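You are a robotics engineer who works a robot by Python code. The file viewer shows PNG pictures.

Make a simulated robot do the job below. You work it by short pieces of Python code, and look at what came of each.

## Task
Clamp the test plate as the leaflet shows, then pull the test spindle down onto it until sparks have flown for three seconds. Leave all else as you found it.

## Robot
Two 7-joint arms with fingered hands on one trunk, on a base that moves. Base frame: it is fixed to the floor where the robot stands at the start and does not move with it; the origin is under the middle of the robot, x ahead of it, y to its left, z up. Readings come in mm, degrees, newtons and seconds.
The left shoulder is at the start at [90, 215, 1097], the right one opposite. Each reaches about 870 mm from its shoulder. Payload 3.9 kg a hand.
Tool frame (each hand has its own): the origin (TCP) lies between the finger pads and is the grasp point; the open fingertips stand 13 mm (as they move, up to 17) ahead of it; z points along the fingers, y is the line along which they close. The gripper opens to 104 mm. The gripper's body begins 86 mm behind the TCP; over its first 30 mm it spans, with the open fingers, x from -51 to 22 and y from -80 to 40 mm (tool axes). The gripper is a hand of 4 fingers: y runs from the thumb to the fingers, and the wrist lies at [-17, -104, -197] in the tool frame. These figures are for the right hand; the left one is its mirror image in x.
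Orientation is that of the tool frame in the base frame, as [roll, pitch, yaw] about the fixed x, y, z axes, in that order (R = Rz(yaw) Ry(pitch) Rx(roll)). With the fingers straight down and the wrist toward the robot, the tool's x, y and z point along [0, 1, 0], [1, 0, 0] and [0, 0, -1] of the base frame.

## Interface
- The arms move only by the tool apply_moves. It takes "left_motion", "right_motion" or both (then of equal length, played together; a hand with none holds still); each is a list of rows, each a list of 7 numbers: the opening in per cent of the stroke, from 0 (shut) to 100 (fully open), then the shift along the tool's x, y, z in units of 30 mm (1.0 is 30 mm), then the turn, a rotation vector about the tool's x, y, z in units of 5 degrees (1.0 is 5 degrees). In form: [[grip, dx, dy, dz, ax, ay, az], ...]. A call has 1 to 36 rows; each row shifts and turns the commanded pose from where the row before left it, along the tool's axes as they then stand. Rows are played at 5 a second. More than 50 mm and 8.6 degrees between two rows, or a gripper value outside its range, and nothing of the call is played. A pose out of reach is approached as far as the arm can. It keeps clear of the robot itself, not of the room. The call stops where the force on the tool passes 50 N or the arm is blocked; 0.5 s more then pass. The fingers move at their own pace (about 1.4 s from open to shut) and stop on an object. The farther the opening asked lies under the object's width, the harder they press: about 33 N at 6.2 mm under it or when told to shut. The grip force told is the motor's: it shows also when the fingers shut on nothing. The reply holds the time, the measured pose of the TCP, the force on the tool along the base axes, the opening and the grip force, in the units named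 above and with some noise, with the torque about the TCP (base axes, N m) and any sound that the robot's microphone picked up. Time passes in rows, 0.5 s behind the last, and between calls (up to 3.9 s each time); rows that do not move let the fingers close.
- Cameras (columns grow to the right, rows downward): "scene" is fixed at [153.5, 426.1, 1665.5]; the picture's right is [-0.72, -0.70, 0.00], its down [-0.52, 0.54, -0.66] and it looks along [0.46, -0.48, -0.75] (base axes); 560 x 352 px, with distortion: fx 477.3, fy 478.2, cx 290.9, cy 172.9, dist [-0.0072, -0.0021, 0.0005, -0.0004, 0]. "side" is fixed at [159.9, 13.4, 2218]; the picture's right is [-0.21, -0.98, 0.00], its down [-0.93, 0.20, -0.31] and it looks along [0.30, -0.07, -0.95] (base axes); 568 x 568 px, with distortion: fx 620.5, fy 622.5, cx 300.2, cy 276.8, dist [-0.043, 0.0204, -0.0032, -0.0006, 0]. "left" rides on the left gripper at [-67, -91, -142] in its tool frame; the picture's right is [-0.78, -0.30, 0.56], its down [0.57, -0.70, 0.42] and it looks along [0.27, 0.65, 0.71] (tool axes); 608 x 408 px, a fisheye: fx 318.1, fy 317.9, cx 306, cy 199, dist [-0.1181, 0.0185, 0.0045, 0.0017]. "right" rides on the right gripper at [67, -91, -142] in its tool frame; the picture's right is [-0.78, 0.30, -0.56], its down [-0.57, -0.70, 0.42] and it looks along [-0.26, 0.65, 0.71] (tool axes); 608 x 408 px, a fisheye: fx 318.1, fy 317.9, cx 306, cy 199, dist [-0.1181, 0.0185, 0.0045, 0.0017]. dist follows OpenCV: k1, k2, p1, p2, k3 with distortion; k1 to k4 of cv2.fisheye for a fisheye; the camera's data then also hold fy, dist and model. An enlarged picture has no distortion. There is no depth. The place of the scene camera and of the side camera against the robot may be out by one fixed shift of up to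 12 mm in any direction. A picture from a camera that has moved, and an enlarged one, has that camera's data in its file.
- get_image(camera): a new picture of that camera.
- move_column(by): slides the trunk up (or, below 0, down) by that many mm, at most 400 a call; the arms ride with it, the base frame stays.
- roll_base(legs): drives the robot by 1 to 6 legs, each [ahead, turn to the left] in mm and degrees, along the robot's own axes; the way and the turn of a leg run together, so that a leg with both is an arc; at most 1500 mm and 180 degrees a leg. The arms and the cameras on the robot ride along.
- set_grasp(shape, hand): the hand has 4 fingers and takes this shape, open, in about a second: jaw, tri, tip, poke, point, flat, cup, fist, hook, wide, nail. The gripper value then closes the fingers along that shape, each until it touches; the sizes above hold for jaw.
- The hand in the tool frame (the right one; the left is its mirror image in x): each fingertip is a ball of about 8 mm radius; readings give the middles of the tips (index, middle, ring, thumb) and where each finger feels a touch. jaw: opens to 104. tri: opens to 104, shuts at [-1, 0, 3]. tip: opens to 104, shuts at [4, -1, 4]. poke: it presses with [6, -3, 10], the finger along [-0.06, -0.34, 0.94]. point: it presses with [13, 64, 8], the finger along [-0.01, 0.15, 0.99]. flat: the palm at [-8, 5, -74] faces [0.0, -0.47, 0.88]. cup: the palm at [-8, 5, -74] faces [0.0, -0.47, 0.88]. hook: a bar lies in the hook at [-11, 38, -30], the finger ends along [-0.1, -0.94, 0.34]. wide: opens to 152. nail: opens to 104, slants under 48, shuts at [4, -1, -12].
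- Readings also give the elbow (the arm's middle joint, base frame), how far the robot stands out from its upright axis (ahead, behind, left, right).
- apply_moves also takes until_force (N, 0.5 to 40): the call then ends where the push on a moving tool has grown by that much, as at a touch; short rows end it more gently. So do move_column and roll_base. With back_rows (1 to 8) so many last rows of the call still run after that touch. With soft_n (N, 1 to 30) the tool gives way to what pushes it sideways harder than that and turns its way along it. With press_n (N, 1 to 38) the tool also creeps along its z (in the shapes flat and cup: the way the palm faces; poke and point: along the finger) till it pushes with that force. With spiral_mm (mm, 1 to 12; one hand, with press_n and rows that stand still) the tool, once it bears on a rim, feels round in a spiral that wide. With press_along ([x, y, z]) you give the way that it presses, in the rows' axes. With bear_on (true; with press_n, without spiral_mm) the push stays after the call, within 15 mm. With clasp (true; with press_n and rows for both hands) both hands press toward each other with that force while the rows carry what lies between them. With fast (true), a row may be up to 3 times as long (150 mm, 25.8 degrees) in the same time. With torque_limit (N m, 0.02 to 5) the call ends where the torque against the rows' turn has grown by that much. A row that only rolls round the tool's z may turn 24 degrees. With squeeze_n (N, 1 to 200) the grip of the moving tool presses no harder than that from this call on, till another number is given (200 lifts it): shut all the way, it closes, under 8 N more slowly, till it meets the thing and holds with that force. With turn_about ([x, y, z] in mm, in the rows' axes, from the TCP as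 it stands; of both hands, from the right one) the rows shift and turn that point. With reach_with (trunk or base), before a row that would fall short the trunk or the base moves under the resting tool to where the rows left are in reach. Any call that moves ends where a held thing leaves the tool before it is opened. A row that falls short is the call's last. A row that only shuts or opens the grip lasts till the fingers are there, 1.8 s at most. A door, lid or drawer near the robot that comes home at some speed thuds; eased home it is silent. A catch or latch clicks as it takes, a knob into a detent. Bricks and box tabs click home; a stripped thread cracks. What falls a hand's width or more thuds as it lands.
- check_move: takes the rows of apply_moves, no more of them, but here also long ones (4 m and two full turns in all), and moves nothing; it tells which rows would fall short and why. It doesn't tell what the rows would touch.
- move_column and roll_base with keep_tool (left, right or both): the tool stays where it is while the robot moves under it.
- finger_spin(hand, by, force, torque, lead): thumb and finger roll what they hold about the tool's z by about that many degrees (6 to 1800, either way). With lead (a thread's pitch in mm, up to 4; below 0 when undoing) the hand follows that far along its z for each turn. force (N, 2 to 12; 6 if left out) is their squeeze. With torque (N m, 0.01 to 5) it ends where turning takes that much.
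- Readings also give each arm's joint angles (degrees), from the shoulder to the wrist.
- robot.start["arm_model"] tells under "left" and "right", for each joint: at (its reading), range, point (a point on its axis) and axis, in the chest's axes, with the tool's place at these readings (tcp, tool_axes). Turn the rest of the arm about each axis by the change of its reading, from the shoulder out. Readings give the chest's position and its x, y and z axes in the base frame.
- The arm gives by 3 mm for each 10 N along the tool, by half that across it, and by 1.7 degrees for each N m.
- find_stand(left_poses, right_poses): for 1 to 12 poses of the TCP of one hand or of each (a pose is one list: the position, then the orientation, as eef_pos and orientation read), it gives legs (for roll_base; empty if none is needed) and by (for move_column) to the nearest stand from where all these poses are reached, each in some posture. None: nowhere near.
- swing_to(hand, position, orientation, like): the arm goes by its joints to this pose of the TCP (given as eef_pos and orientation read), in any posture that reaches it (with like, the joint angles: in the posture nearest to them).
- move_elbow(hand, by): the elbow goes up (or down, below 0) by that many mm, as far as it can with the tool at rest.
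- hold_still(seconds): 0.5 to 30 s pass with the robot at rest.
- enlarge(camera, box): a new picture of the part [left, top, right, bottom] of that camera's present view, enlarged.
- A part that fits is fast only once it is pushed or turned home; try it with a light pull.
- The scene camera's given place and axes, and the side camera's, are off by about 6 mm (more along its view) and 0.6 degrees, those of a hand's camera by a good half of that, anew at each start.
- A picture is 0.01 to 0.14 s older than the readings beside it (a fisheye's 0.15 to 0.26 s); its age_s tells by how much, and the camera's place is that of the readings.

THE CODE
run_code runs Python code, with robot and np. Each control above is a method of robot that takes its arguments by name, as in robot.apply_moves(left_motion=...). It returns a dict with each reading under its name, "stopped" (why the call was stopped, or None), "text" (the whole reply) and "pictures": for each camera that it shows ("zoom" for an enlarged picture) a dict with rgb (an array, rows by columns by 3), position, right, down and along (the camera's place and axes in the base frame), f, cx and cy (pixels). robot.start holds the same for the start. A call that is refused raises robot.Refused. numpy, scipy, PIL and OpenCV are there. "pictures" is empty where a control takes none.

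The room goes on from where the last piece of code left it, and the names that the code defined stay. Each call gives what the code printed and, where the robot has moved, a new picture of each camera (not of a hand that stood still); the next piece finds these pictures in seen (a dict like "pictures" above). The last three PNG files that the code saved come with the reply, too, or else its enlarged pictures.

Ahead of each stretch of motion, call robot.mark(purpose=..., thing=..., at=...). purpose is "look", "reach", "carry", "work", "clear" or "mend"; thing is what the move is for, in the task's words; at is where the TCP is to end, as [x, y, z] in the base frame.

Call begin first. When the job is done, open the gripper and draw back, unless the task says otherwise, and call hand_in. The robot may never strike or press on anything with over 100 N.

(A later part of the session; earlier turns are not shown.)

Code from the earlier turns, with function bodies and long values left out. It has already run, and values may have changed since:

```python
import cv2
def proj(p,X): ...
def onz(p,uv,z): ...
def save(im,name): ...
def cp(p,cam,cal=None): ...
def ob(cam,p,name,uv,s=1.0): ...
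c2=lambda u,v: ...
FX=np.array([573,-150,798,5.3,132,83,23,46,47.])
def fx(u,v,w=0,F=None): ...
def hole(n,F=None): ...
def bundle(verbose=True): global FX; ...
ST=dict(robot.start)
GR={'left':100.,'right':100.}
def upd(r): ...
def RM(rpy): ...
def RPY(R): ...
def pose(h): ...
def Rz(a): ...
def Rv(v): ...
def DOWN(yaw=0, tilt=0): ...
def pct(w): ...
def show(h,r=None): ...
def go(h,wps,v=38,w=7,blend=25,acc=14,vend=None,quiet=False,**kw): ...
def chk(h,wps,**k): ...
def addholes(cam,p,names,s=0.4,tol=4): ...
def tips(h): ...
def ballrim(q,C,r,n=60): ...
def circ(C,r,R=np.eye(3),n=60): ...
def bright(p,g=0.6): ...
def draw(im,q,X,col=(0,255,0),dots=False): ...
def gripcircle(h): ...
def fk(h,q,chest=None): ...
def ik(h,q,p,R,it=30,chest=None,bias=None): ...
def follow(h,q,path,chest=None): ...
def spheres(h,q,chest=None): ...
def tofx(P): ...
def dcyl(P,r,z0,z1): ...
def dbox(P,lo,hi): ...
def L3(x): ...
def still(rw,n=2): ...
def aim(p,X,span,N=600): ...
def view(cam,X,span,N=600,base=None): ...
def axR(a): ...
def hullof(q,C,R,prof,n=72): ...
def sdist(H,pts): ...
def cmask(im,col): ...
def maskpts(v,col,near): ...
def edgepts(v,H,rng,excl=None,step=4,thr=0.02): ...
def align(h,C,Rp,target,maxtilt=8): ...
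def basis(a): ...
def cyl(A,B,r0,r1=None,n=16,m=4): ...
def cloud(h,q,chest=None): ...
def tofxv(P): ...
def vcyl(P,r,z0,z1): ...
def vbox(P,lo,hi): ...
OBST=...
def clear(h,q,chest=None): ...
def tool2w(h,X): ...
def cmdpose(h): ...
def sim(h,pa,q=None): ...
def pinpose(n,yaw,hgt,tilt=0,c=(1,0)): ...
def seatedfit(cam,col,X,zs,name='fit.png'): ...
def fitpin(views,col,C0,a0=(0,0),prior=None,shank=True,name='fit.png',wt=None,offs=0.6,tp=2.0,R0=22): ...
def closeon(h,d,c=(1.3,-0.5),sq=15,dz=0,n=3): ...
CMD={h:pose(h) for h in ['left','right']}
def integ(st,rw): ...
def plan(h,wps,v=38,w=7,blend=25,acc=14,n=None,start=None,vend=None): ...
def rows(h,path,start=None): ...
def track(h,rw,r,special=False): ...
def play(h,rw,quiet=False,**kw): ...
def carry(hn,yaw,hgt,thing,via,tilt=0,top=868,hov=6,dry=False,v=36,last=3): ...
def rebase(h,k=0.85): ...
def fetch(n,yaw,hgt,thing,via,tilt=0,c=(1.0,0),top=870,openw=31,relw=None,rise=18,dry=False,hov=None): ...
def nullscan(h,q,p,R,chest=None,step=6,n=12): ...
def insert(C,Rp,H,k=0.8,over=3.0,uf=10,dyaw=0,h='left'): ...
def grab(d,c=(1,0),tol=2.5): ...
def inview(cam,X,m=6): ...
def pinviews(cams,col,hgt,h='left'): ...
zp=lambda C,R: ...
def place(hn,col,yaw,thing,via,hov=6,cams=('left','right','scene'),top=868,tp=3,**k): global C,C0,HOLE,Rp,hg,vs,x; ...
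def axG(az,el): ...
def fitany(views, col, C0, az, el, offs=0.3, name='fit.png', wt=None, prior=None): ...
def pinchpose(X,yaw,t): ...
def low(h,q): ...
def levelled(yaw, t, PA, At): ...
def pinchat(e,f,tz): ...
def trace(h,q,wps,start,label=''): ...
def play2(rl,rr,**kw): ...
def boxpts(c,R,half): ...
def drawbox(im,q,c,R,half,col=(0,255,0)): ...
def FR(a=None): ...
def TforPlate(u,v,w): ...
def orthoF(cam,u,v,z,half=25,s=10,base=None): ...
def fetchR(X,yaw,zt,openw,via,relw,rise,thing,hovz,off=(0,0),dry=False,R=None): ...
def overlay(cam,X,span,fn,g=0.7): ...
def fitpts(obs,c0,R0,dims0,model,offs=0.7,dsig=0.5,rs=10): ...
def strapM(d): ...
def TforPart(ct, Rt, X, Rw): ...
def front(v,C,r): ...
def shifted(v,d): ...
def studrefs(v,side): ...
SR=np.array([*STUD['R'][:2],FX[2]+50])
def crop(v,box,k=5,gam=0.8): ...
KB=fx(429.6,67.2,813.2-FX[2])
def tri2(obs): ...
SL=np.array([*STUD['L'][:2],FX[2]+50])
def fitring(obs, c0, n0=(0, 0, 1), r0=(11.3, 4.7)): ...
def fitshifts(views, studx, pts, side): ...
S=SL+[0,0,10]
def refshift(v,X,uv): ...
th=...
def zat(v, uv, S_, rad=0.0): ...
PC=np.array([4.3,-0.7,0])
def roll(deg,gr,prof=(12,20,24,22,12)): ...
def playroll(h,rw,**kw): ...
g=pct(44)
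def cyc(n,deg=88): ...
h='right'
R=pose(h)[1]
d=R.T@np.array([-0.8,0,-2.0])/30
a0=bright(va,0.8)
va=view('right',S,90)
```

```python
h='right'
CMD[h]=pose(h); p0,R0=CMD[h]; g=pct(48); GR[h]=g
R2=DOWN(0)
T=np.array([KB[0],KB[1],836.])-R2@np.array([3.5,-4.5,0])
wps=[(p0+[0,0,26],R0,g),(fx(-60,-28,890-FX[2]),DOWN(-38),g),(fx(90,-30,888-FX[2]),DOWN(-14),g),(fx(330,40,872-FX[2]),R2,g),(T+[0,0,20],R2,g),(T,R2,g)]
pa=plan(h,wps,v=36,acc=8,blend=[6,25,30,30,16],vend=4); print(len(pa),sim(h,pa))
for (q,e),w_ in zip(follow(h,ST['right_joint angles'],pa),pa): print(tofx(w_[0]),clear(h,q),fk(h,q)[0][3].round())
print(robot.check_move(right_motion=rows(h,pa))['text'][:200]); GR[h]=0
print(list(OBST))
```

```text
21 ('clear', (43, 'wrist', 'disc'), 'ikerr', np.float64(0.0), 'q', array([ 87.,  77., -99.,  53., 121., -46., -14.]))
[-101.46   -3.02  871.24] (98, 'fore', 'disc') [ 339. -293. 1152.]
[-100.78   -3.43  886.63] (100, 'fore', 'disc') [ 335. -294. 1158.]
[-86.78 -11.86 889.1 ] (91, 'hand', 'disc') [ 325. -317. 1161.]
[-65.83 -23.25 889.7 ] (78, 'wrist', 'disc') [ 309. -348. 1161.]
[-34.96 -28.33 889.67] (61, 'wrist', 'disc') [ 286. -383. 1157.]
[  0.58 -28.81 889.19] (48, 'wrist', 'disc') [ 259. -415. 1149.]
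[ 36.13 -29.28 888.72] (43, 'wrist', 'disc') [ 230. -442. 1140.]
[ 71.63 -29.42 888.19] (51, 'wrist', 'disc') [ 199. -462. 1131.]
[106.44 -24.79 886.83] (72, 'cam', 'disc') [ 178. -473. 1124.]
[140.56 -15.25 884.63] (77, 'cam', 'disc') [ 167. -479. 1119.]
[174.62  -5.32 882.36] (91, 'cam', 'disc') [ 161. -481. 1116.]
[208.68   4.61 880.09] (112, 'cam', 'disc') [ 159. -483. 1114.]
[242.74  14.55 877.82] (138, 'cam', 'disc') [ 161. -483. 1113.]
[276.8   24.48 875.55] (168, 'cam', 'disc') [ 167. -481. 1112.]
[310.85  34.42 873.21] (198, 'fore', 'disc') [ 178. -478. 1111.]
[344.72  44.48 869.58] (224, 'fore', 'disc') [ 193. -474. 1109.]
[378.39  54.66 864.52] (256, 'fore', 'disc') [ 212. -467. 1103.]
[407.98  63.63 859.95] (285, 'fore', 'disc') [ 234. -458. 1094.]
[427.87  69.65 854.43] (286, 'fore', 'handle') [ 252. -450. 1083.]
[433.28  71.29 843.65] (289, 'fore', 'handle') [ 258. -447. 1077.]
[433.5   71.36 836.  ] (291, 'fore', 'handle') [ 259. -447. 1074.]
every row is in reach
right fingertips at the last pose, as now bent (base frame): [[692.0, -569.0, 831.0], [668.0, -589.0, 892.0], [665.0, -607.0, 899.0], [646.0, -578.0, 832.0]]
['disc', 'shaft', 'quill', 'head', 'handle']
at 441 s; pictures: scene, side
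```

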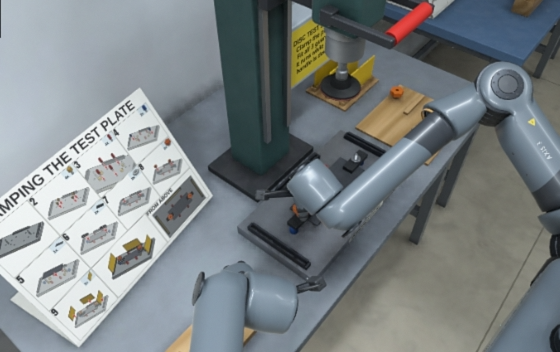

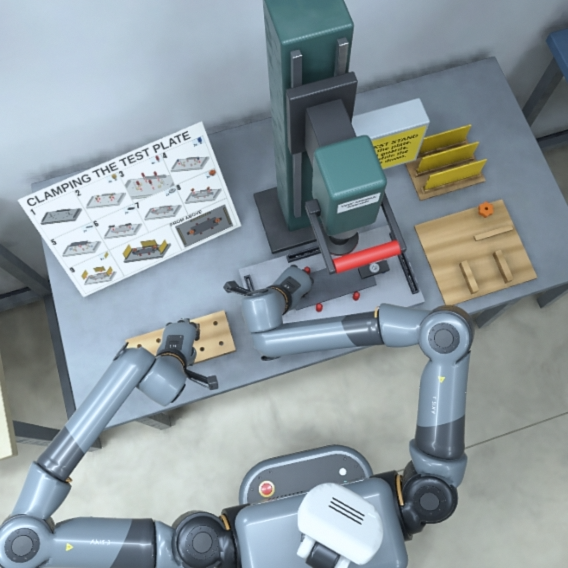

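```python
robot.mark(purpose='reach',thing='star knob',at=L3(T))
GR[h]=g
r=play(h,still([[g,0,0,0,0,0,0]]+rows(h,pa),2),squeeze_n=200)
X=KB+[0,0,5]
va=view('right',X,110); vb=view('scene',X,110); vl=view('left',SL+[0,0,-8],100)
save(bright(va,0.8),'a.png'); save(bright(vb,0.8),'b.png'); save(bright(vl,0.8),'c.png'); print(r['right_joint angles'])
```

```text
(far from command) [-10.54  -1.15  -0.9 ]
right t 447.2 pos [ 670.2 -577.4  835.1] rpy [-179.6   -0.1   88.9] F [-0.1 -0.6 -0.5] w 47.6 gf 0.1 | stop None
    left_mean force: [0.21, 0.18, -0.08]
    right_mean force: [-0.74, -0.09, -0.42]
    right_fingertips: [[10.3, 31.1, 5.4], [-10.9, -3.6, -46.2], [-30.3, -6.2, -54.6], [0.3, -33.0, 2.3]]
    right joints allow a turn about the tool's z of: [100.0, -20.0]
    meas-cmd [0. 0. 0.]
[87.4, 80.6, -99.2, 58.4, 118.6, -45.4, -10.0]
at 447 s; pictures: scene, right, side, a.png, b.png, c.png
```

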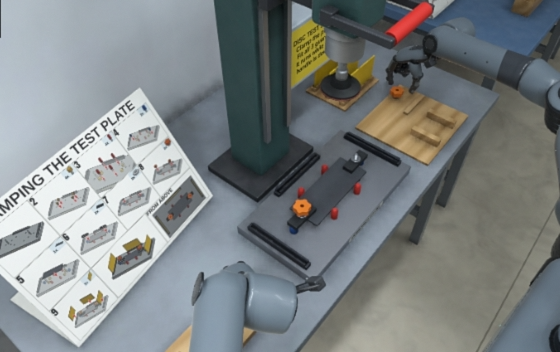

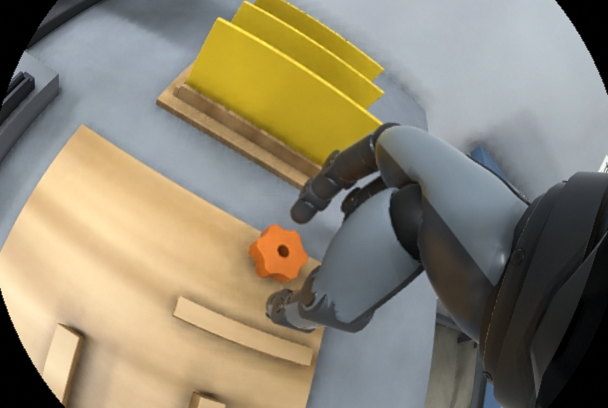

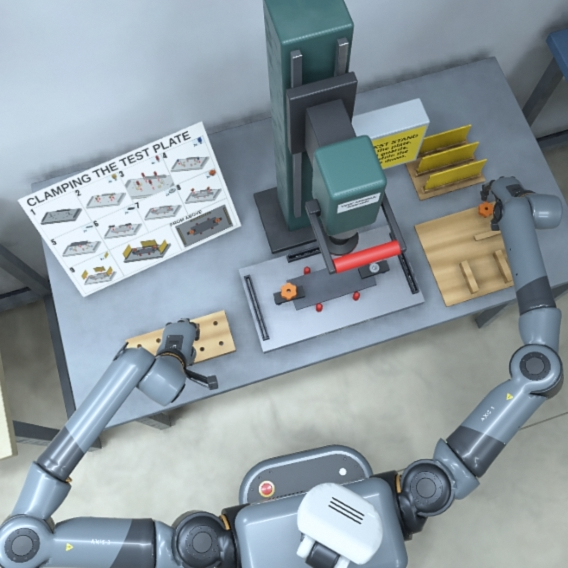

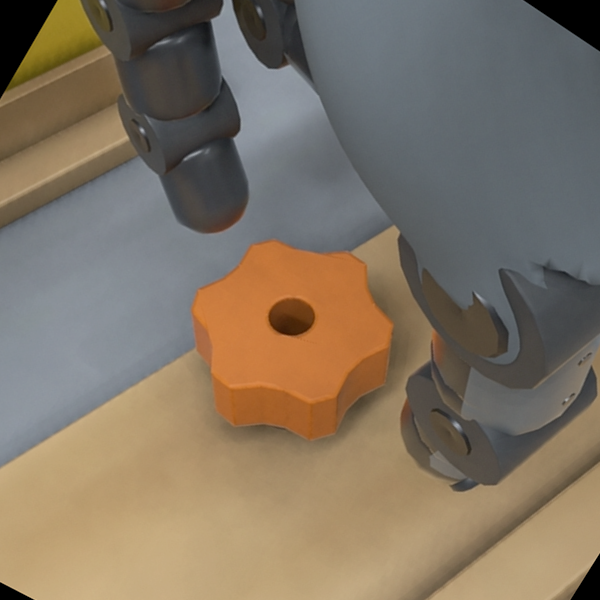

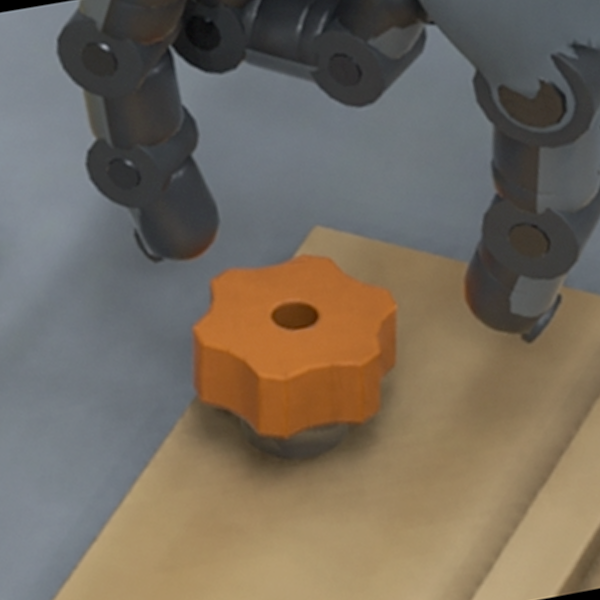

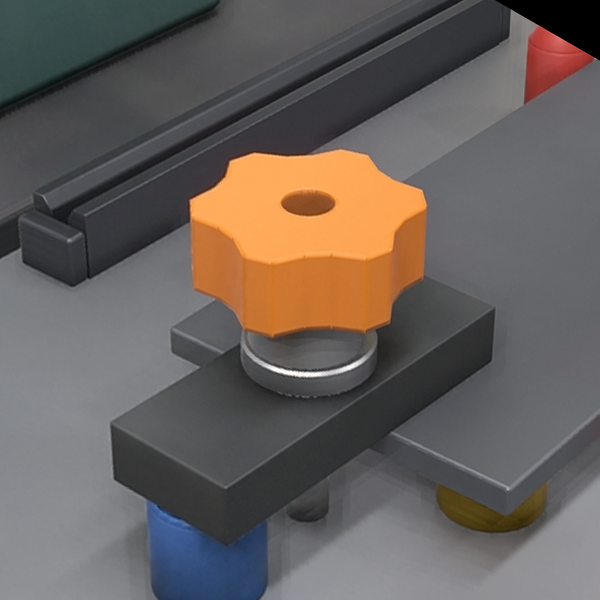

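```python
h='right'
p,R=pose(h); ft=np.array(ST['right_fingertips']); mid=(ft[0]+ft[3])/2
k1=R.T@(onz(va,(291.5,316),813.2)-p)+[-1,2.5,-1]; print(k1)
k2=R.T@(onz(vb,(294.5,315),813.2)-(onz(vb,(179,222),830.5)+onz(vb,(503,291),831.5))/2)+mid; print(k2)
k=(k1+k2)/2
K=p+R@k; R2=DOWN(0); T=K-R2@np.array([4.2,-0.6,0]); T[2]=p[2]-(k[2]+2.8); print(T)
g=GR[h]
robot.mark(purpose='reach',thing='star knob',at=L3(T))
r=go(h,[([T[0],T[1],p[2]-5],R2,g),(T,R2,g)],v=8,acc=4,blend=5,until_force=4)
X=KB+[0,0,-3]
va=view('right',X,100); vb=view('scene',X,100)
save(np.hstack([bright(va,0.8),bright(vb,0.8)]),'a.png')
```

```text
[ 5.12  9.37 20.86]
[ 4.15  9.25 21.58]
[ 680.05 -577.11  811.08]
right t 448.9 pos [ 680.9 -576.4  812.3] rpy [179.6  -0.1  89.8] F [0.5 1.3 0. ] w 47.6 gf 0.0 | stop None
    right_fingertips: [[10.3, 31.1, 5.4], [-10.9, -3.6, -46.2], [-30.3, -6.2, -54.6], [0.3, -33.0, 2.3]]
    right joints allow a turn about the tool's z of: [100.0, -10.0]
    meas-cmd [0.59 0.49 0.85]
at 449 s; pictures: scene, right, side, a.png
```

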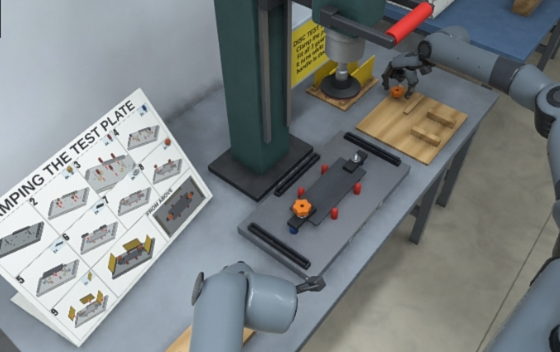

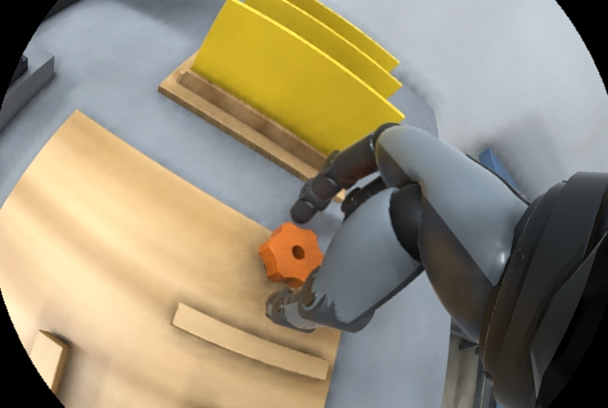

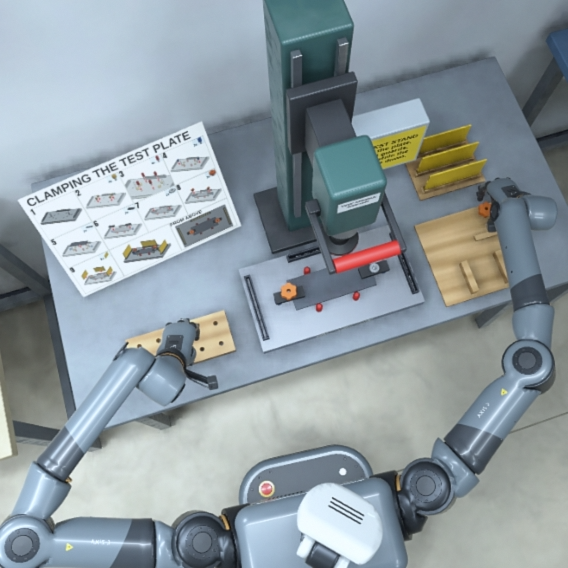

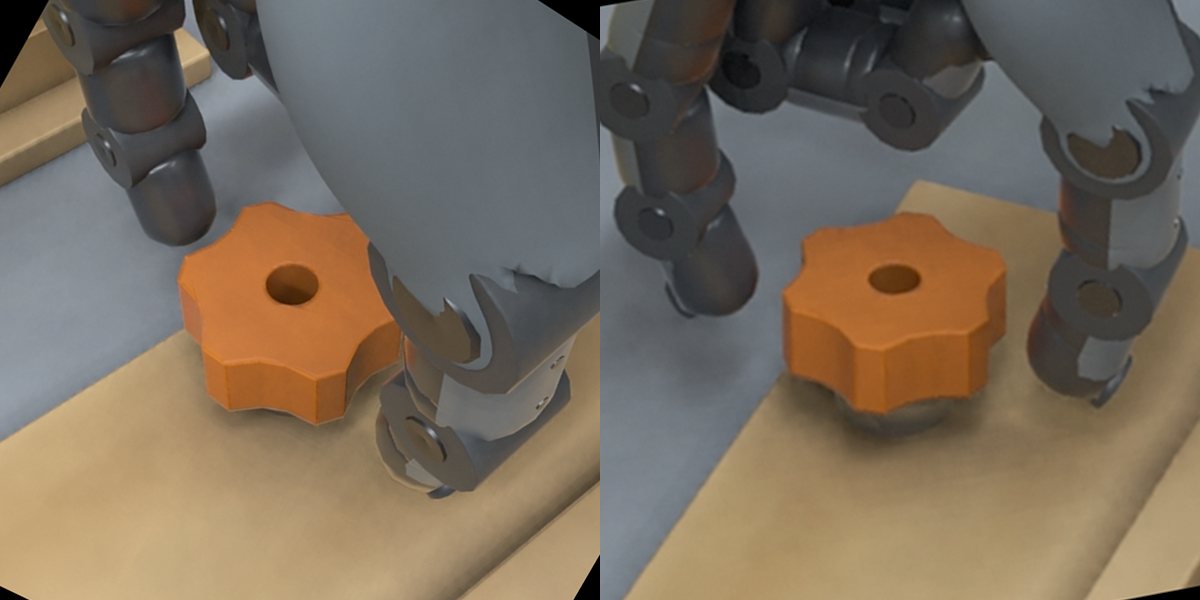

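```python
p,R=pose(h); print(R.T@(onz(va,(292,284),813.2)-p)+[-1,2.5,-1])
r=play(h,[[0,0,0,0,0,0,0]]*2,squeeze_n=10)
va=view('right',X,100); vb=view('scene',X,100)
save(np.hstack([bright(va,0.8),bright(vb,0.8)]),'a.png')
```

```text
[ 3.17 -0.57 -1.91]
right t 450.6 pos [ 680.8 -576.8  812.1] rpy [179.6  -0.1  89.8] F [-0.1  0.2 -0.7] w 30.0 gf 10.1 | stop None
    left_mean force: [0.16, -0.05, -0.19]
    right_mean force: [0.22, 0.01, 0.01]
    right_fingertips: [[9.1, 22.1, 5.1], [-10.9, -3.9, -53.0], [-29.7, -7.7, -61.5], [-0.3, -26.5, 3.3]]
    right_touch: [[7.7, 16.5, 4.9], -, -, [-0.1, -20.8, 2.9]]
    right joints allow a turn about the tool's z of: [100.0, -10.0]
    meas-cmd [0.35 0.07 0.46]
at 451 s; pictures: scene, right, side, a.png
```

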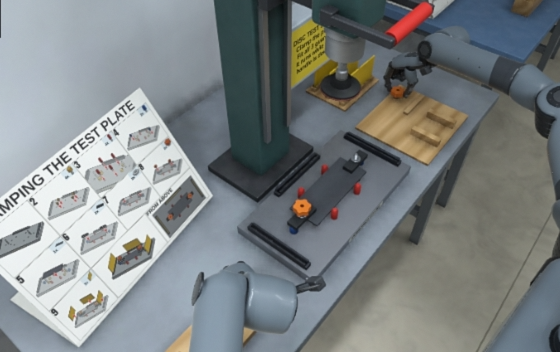

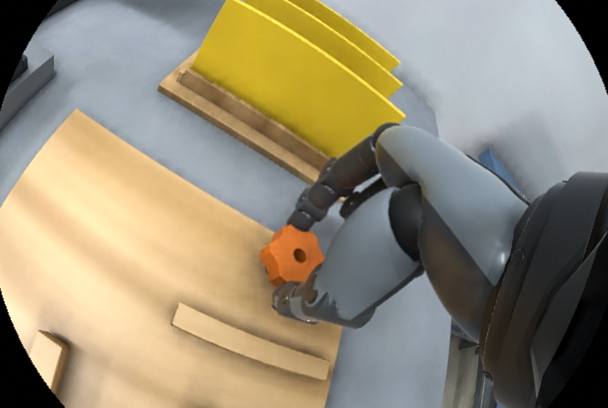

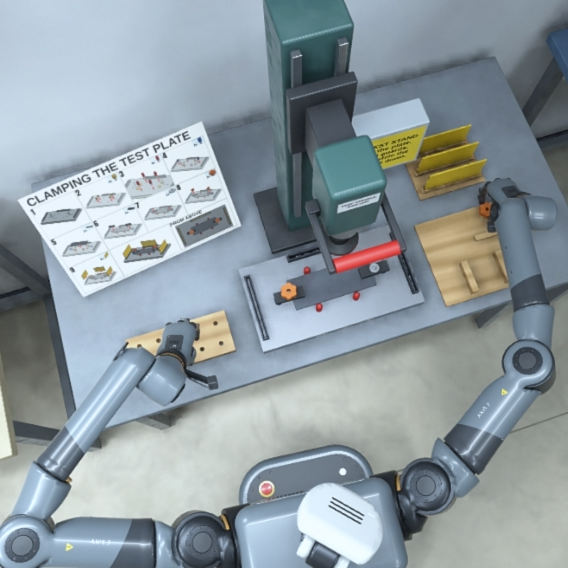

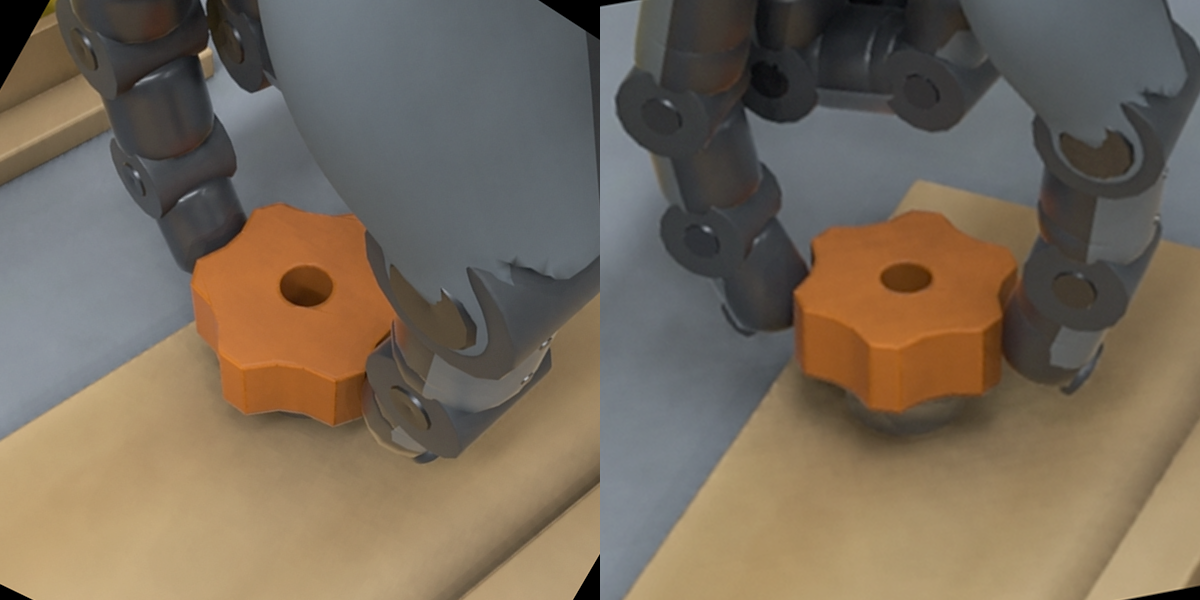

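```python
h='right'
p,R=pose(h); ct=R.T@(onz(va,(306.5,285),813.2)-p); print(ct)
rebase(h); p0,R0=CMD[h]; R2=DOWN(35)
ct=np.array([3.3,-4.2,-1.2])
T=SR+[0,0,25.6+4.5]-R2@ct
lift=[(p0+[0,0,z],R0,0) for z in(3,9)]
wps=[(p0+[0,0,42],R0,0),(fx(300,35,878-FX[2]),DOWN(12),0),(fx(150,6,891-FX[2]),DOWN(32),0),(T+[0,0,7],R2,0),(T,R2,0)]
pa=lift+plan(h,wps,v=30,acc=6,blend=[20,30,30,6],vend=3,start=(lift[-1][0],R0)); print(len(pa),sim(h,pa))
q1=follow(h,ST['right_joint angles'],pa)[-1][0]
C0=np.array([SR[0],SR[1],868.])
for seq in(np.arange(35,-61,-10),np.arange(35,166,10)):
    o=follow(h,q1,[(C0-DOWN(y)@PC,DOWN(y)) for y in seq])
    for y,(q,e) in zip(seq,o): print(y,q.round(),round(e,1),clear(h,q),fk(h,q)[0][3].round())
```

```text
[ 2.68 -4.46 -1.13]
19 ('clear', (97, 'fore', 'disc'), 'ikerr', np.float64(0.0), 'q', array([103.,  93., -98., 115., 105., -44.,   5.]))
35 [101.  93. -99. 116. 103. -43.   5.] 0.0 (106, 'fore', 'disc') [ 187. -473. 1115.]
25 [ 102.   94. -102.  120.   91.  -42.   24.] 0.0 (110, 'wrist', 'disc') [ 182. -475. 1116.]
15 [ 103.   94. -103.  123.   80.  -45.   41.] 0.0 (101, 'cam', 'disc') [ 181. -475. 1116.]
5 [ 103.   94. -103.  125.   72.  -50.   56.] 0.0 (91, 'cam', 'disc') [ 184. -474. 1116.]
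-5 [ 103.   92. -104.  126.   67.  -56.   70.] 0.0 (75, 'wrist', 'disc') [ 191. -471. 1117.]
-15 [ 103.   90. -104.  126.   65.  -63.   81.] 0.0 (59, 'wrist', 'disc') [ 201. -466. 1119.]
-25 [ 104.   87. -104.  126.   65.  -70.   92.] 0.0 (43, 'wrist', 'disc') [ 214. -459. 1121.]
-35 [ 105.   84. -103.  125.   66.  -76.  101.] 0.0 (30, 'wrist', 'disc') [ 228. -450. 1124.]
-45 [ 105.   80. -103.  123.   69.  -83.  110.] 0.0 (16, 'wrist', 'disc') [ 242. -439. 1127.]
-55 [ 106.   77. -103.  120.   73.  -89.  119.] 0.0 (8, 'wrist', 'disc') [ 257. -428. 1130.]
35 [101.  93. -99. 116. 103. -43.   5.] 0.0 (106, 'fore', 'disc') [ 187. -473. 1115.]
45 [100.  91. -97. 111. 115. -45. -13.] 0.0 (98, 'fore', 'disc') [ 196. -470. 1114.]
55 [ 98.  89. -94. 106. 125. -50. -29.] 0.0 (90, 'fore', 'disc') [ 207. -466. 1112.]
65 [ 96.  86. -91. 100. 132. -56. -42.] 0.0 (87, 'fore', 'disc') [ 221. -461. 1108.]
75 [ 94.  83. -88.  94. 136. -63. -54.] 0.0 (86, 'fore', 'disc') [ 236. -453. 1103.]
85 [ 93.  79. -86.  88. 139. -70. -64.] 0.0 (84, 'fore', 'disc') [ 252. -445. 1099.]
95 [ 92.  75. -85.  83. 141. -78. -73.] 0.0 (83, 'fore', 'disc') [ 268. -434. 1094.]
105 [ 91.  71. -83.  77. 141. -85. -82.] 0.0 (79, 'fore', 'disc') [ 284. -422. 1089.]
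115 [ 91.  67. -82.  72. 141. -92. -90.] 0.0 (75, 'fore', 'disc') [ 299. -408. 1085.]
125 [ 91.  63. -82.  68. 140. -99. -98.] 0.0 (69, 'fore', 'disc') [ 312. -394. 1081.]
135 [  91.   60.  -81.   65.  138. -105. -106.] 0.0 (62, 'fore', 'disc') [ 323. -380. 1078.]
145 [  92.   56.  -81.   62.  136. -110. -114.] 0.0 (53, 'fore', 'disc') [ 332. -367. 1076.]
155 [  92.   54.  -81.   61.  133. -115. -122.] 0.0 (41, 'fore', 'disc') [ 339. -356. 1074.]
165 [  97.   52.  -89.   60.  134. -115. -132.] 3.2 (25, 'fore', 'disc') [ 343. -341. 1089.]
at 451 s; pictures: none, as the robot has not moved
```

```python
robot.mark(purpose='carry',thing='star knob',at=L3(T))
r=play(h,still(rows(h,pa),2))
S=SR+[0,0,10]
va=view('right',S,90); vc=view('scene',S,90); vb=view('side',S,90)
save(bright(va,0.8),'a.png'); save(bright(vb,0.8),'b.png'); save(bright(vc,0.8),'c.png')
```

```text
right t 455.0 pos [ 583.5 -255.9  883. ] rpy [-179.8   -0.1  125.4] F [-0.2  0.7 -0.4] w 30.6 gf 10.1 | stop None
    left_mean force: [-0.03, -0.19, -0.2]
    right_mean force: [0.01, -0.12, -0.63]
    right_fingertips: [[8.3, 20.6, 4.2], [-11.1, -3.1, -57.6], [-30.7, -4.2, -63.9], [0.7, -25.9, 3.1]]
    right_touch: [[7.5, 16.7, 4.0], -, -, [0.9, -19.6, 2.8]]
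    right joints allow a turn about the tool's z of: [190.0, -170.0]
    meas-cmd [-0.95  0.42 -0.35]
at 455 s; pictures: scene, right, side, a.png, b.png, c.png
```

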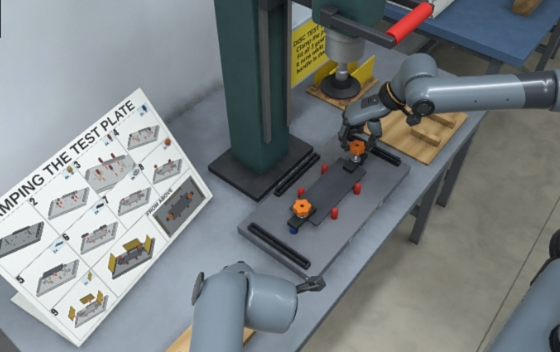

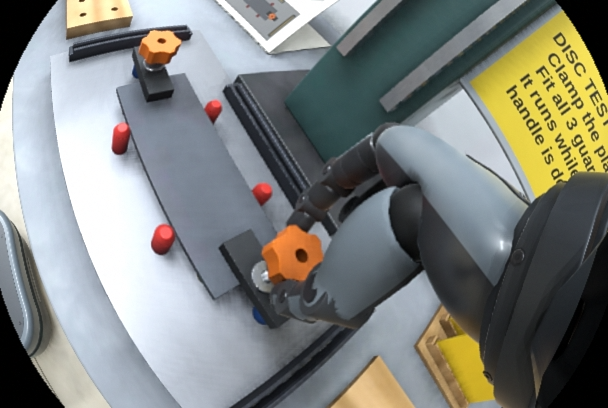

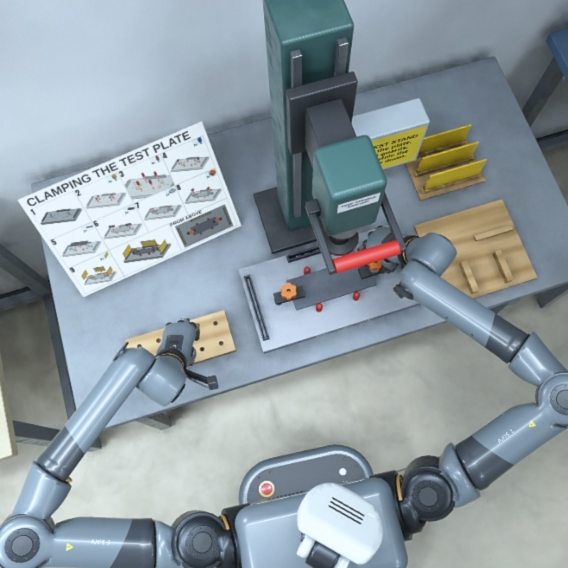

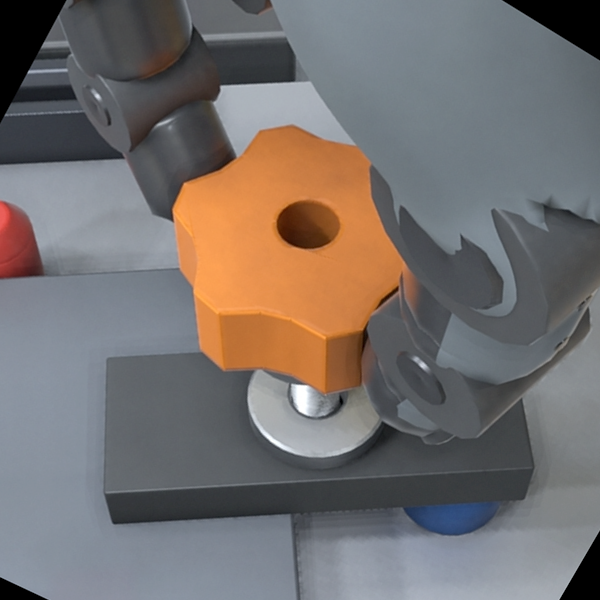

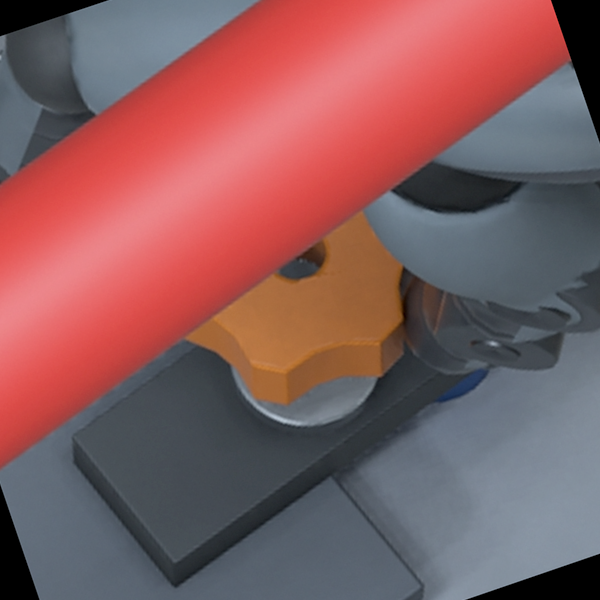

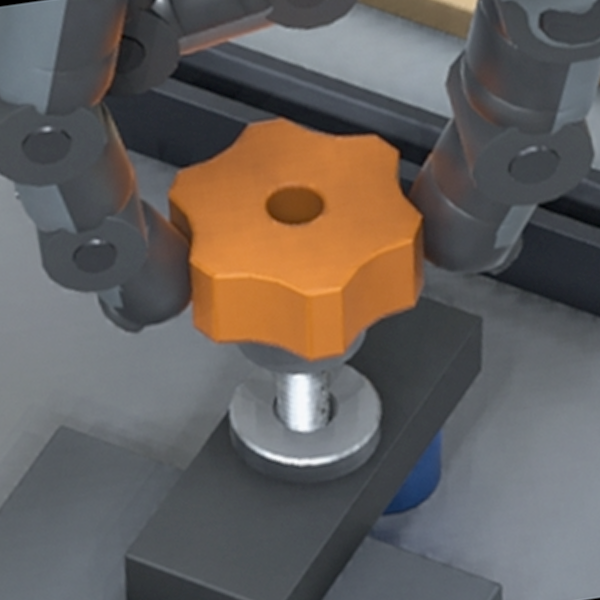

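```python
WR=SR+[0,0,-14]
sa,sb,sc=refshift(va,WR,(314.5,399)),refshift(vb,WR,(303,358)),refshift(vc,WR,(303,409))
o=[(sa,(308,224)),(sb,(298,254)),(sc,(295.5,205.5))]
X,e=tri2(o); print('top rel stud top',FR().T@(X-SR),e)
X,e=tri2([o[0],o[2]]); print('top rel stud top',FR().T@(X-SR),e)
ims=[]
for s,v in((sa,va),(sc,vc)):
    im=bright(v,0.8)
    for zz,rad in((0,19),(-14,19),(-25.6,9.7),(0,4.3)):
        uv=proj(s,X+np.c_[rad*np.cos(th),rad*np.sin(th),zz+0*th]); cv2.polylines(im,[uv.astype(np.int32)],True,(0,255,0),1)
    for zz,rad in((0,3.1),(-14,11.3)):
        uv=proj(s,SR+np.c_[rad*np.cos(th),rad*np.sin(th),zz+0*th]); cv2.polylines(im,[uv.astype(np.int32)],True,(255,0,0),1)
    ims.append(im)
save(np.hstack(ims),'a.png')
```

```text
top rel stud top [-0.76  0.95 30.16] [0.63, 0.43, 0.55]
top rel stud top [-0.95  1.09 30.14] [0.55, 0.55]
at 455 s; pictures: a.png
```

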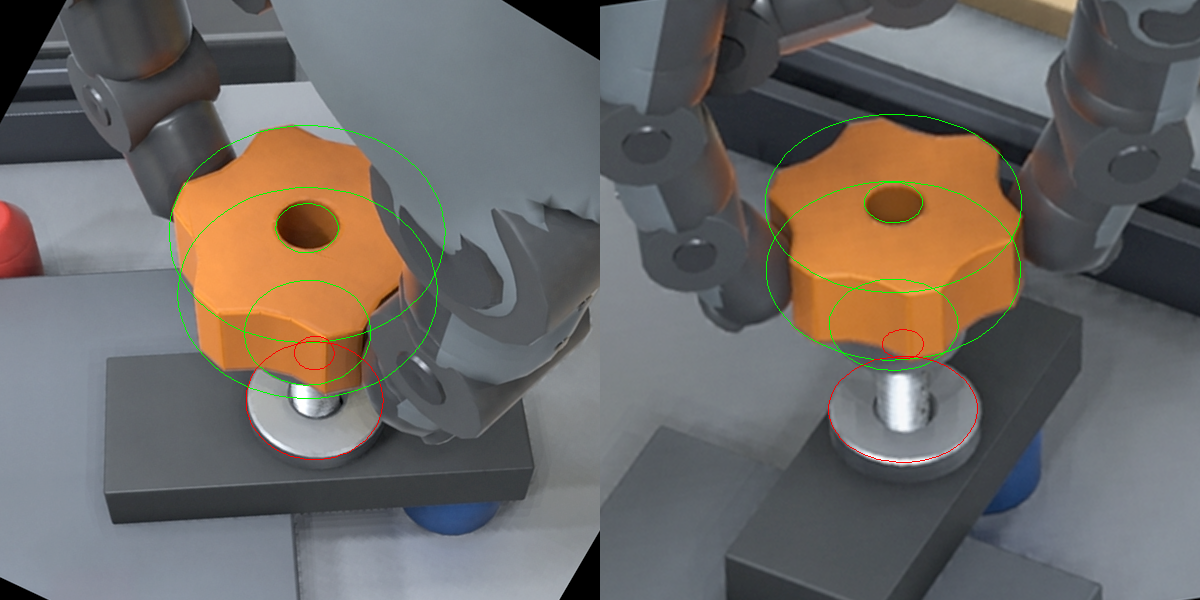

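```python
h='right'
rebase(h,0.5); p,R=CMD[h]; d=FR()@np.array([0.6,-0.5,0])
robot.mark(purpose='carry',thing='star knob',at=L3(p+d+[0,0,-14]))
pa=[(p+d+[0,0,-z],R,0) for z in(1.5,3.2,4.7,6.2,8,10,11.6,12.8,13.7,14.6,15.5,16.4,17.2)]
r=play(h,rows(h,pa),until_force=3)
va=view('right',S,90); vc=view('scene',S,90)
save(np.hstack([bright(va,0.8),bright(vc,0.8)]),'a.png')
```

```text
right t 457.9 pos [ 582.6 -256.1  870.5] rpy [-179.8   -0.1  125.4] F [0.2 0.4 2.4] w 30.6 gf 10.0 | stop stopped in row 12 (right hand): the force on the tool changed by as much as was asked; the commanded pose now lies on the row's line, as far along as the tool got
    right_fingertips: [[8.3, 20.6, 4.2], [-11.1, -3.1, -57.6], [-30.7, -4.2, -63.9], [-0.5, -26.6, 3.2]]
    right_touch: [[6.4, 16.2, 3.6], -, -, [0.2, -21.0, 2.5]]
    right joints allow a turn about the tool's z of: [190.0, -170.0]
    stopped in row 12 (right hand): the force on the tool changed by as much as was asked; the commanded pose now lies on the row's line, as far along as the tool got
    meas-cmd [0.03 0.06 0.72]
at 458 s; pictures: scene, right, side, a.png
```

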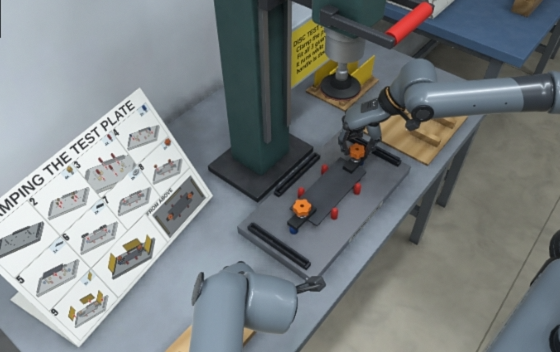

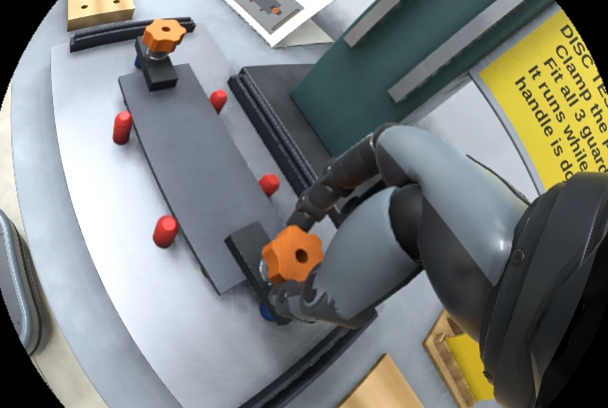

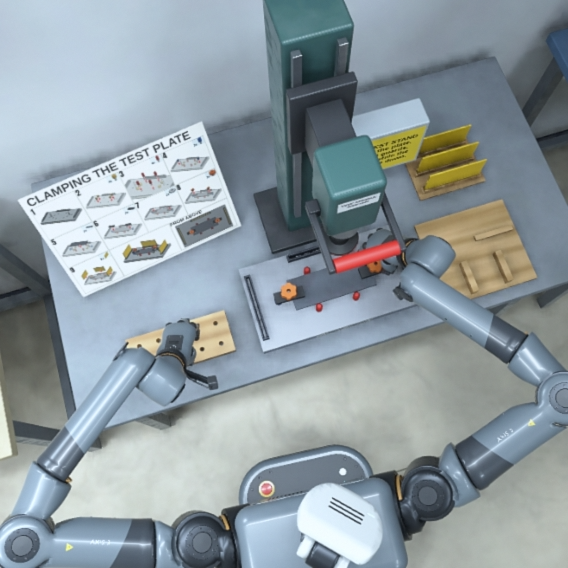

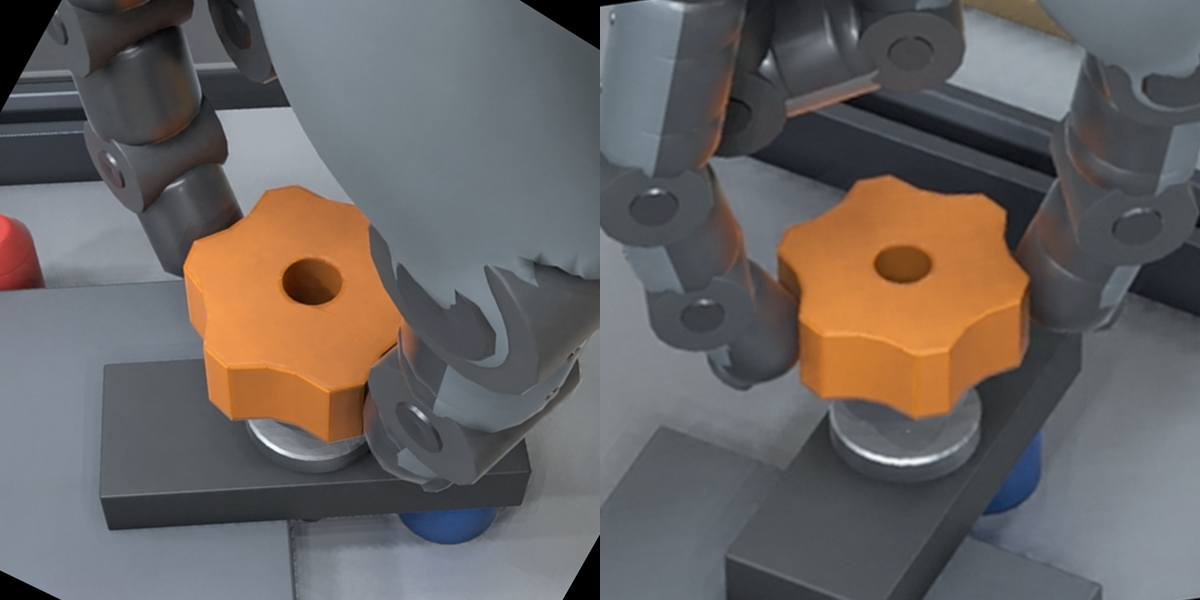

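```python
h='right'
p,R=pose(h); kt=R.T@(onz(va,(311.5,281),871.9)-p)+[-1,2.5,-1]; print(kt)
robot.mark(purpose='work',thing='star knob',at=L3(p+[0,0,-6]))
PC=np.array([(kt[0]+1.7)/2,(kt[1]-2.1)/2,0]); K0=PC.copy()
r=playroll(h,roll(50,0,(6,12,14,12,6)),torque_limit=0.12)
PC=np.array([3.9,-1.2,0]); g=pct(44); d=(K0-PC+[0,0,5.5])/30
P8=(9,17,21,22,22,21,18,10)
if r['stopped'] is None:
    r=playroll(h,[[g,0,0,0,0,0,0],[g,d[0],d[1],d[2],0,0,0]]+roll(-140,g,P8),squeeze_n=8)
va=view('right',S,90); vc=view('scene',S,90)
save(np.hstack([bright(va,0.8),bright(vc,0.8)]),'a.png')
```

```text
[ 0.45 -2.69 -2.38]
right t 459.2 pos [ 582.6 -258.8  869.2] rpy [179.9   0.2  75. ] F [-1.1  1.6  1.7] w 30.4 gf 10.3 | stop None
    right_fingertips: [[8.8, 19.8, 4.4], [-11.1, -3.1, -57.6], [-30.7, -4.2, -63.9], [-0.5, -26.6, 3.2]]
    right_touch: [[7.2, 15.1, 4.0], -, -, [-0.5, -21.3, 3.5]]
    right joints allow a turn about the tool's z of: [140.0, -220.0]
    pinch centre [ 580.57 -257.14  869.19] torque [-0.03, -0.01, 0.01] q [103.2, 89.4, -103.3, 125.8, 65.1, -62.7, 81.1] elbow [204.5, -466.9, 1119.8] (56, 'wrist', 'disc')
right t 462.7 pos [ 584.1 -254.8  863. ] rpy [ 179.7   -0.2 -144.7] F [ 0.6 -0.8 -0.4] w 44.2 gf 0.1 | stop None
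    right_fingertips: [[8.9, 28.8, 3.5], [-11.9, -3.9, -44.7], [-29.9, -7.4, -53.9], [-0.5, -31.5, 3.1]]
    right joints allow a turn about the tool's z of: [250.0, -80.0]
    pinch centre [ 581.61 -258.03  863.01] torque [0.04, 0.0, -0.01] q [87.2, 62.9, -75.9, 68.4, 136.5, -100.1, -96.7] elbow [312.8, -395.0, 1070.5] (70, 'fore', 'disc')
at 463 s; pictures: scene, right, side, a.png
```

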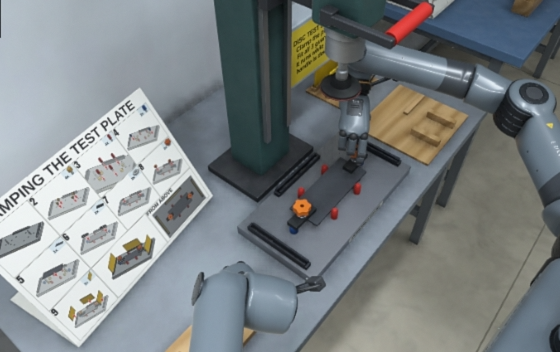

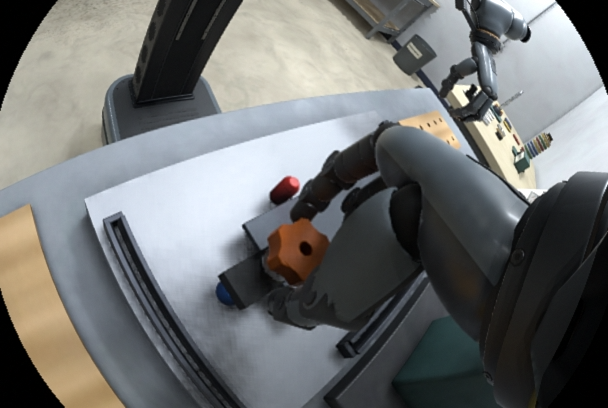

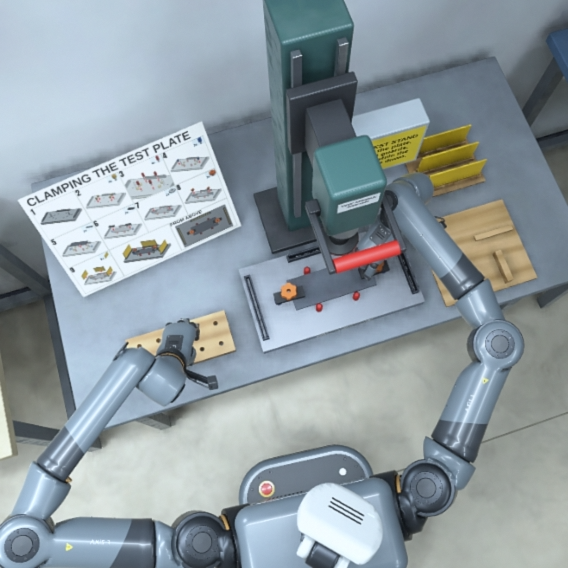

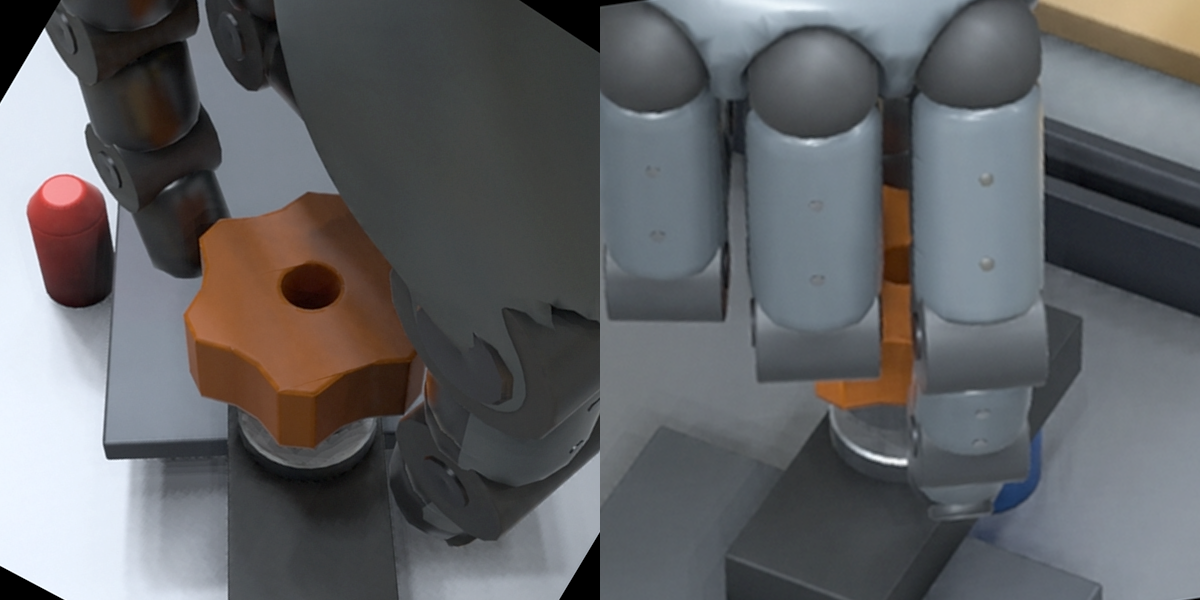

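```python
p,R=pose(h); kt=R.T@(onz(va,(311.5,284.5),871.7)-p)+[-1,2.5,-1]; print(kt,'axis',p+R@kt)
e=kt-PC; e[2]=0; print(R@e)
pre=[]
if np.linalg.norm(e)>1.5:
    d=e*0.6/30; pre=[[g,d[0],d[1],0,0,0,0]]
r=playroll(h,pre+[[0,0,0,0,0,0,0]]+roll(140,0,P8),torque_limit=0.12)
va=view('right',S,90); vc=view('scene',S,90)
save(np.hstack([bright(va,0.8),bright(vc,0.8)]),'a.png')
```

```text
[ 3.65  0.79 -9.69] axis [ 580.72 -256.29  872.71]
[-0.94  1.77  0.01]
right t 465.9 pos [ 579.9 -259.8  863. ] rpy [180.    0.1  75.1] F [ 1.3  3.  -0.5] w 32.4 gf 4.8 | stop None
    right_fingertips: [[9.2, 21.6, 4.5], [-10.8, -1.6, -57.1], [-30.0, -5.0, -63.7], [-0.4, -26.4, 2.5]]
    right_touch: [[7.7, 17.0, 4.0], -, -, [-0.8, -19.5, 3.0]]
    right joints allow a turn about the tool's z of: [110.0, -220.0]
    pinch centre [ 579.74 -255.72  862.99] torque [-0.02, -0.01, 0.03] q [97.0, 90.0, -97.2, 126.3, 63.8, -64.0, 80.7] elbow [204.8, -469.5, 1107.9] (59, 'wrist', 'disc')
at 466 s; pictures: scene, right, side, a.png
```

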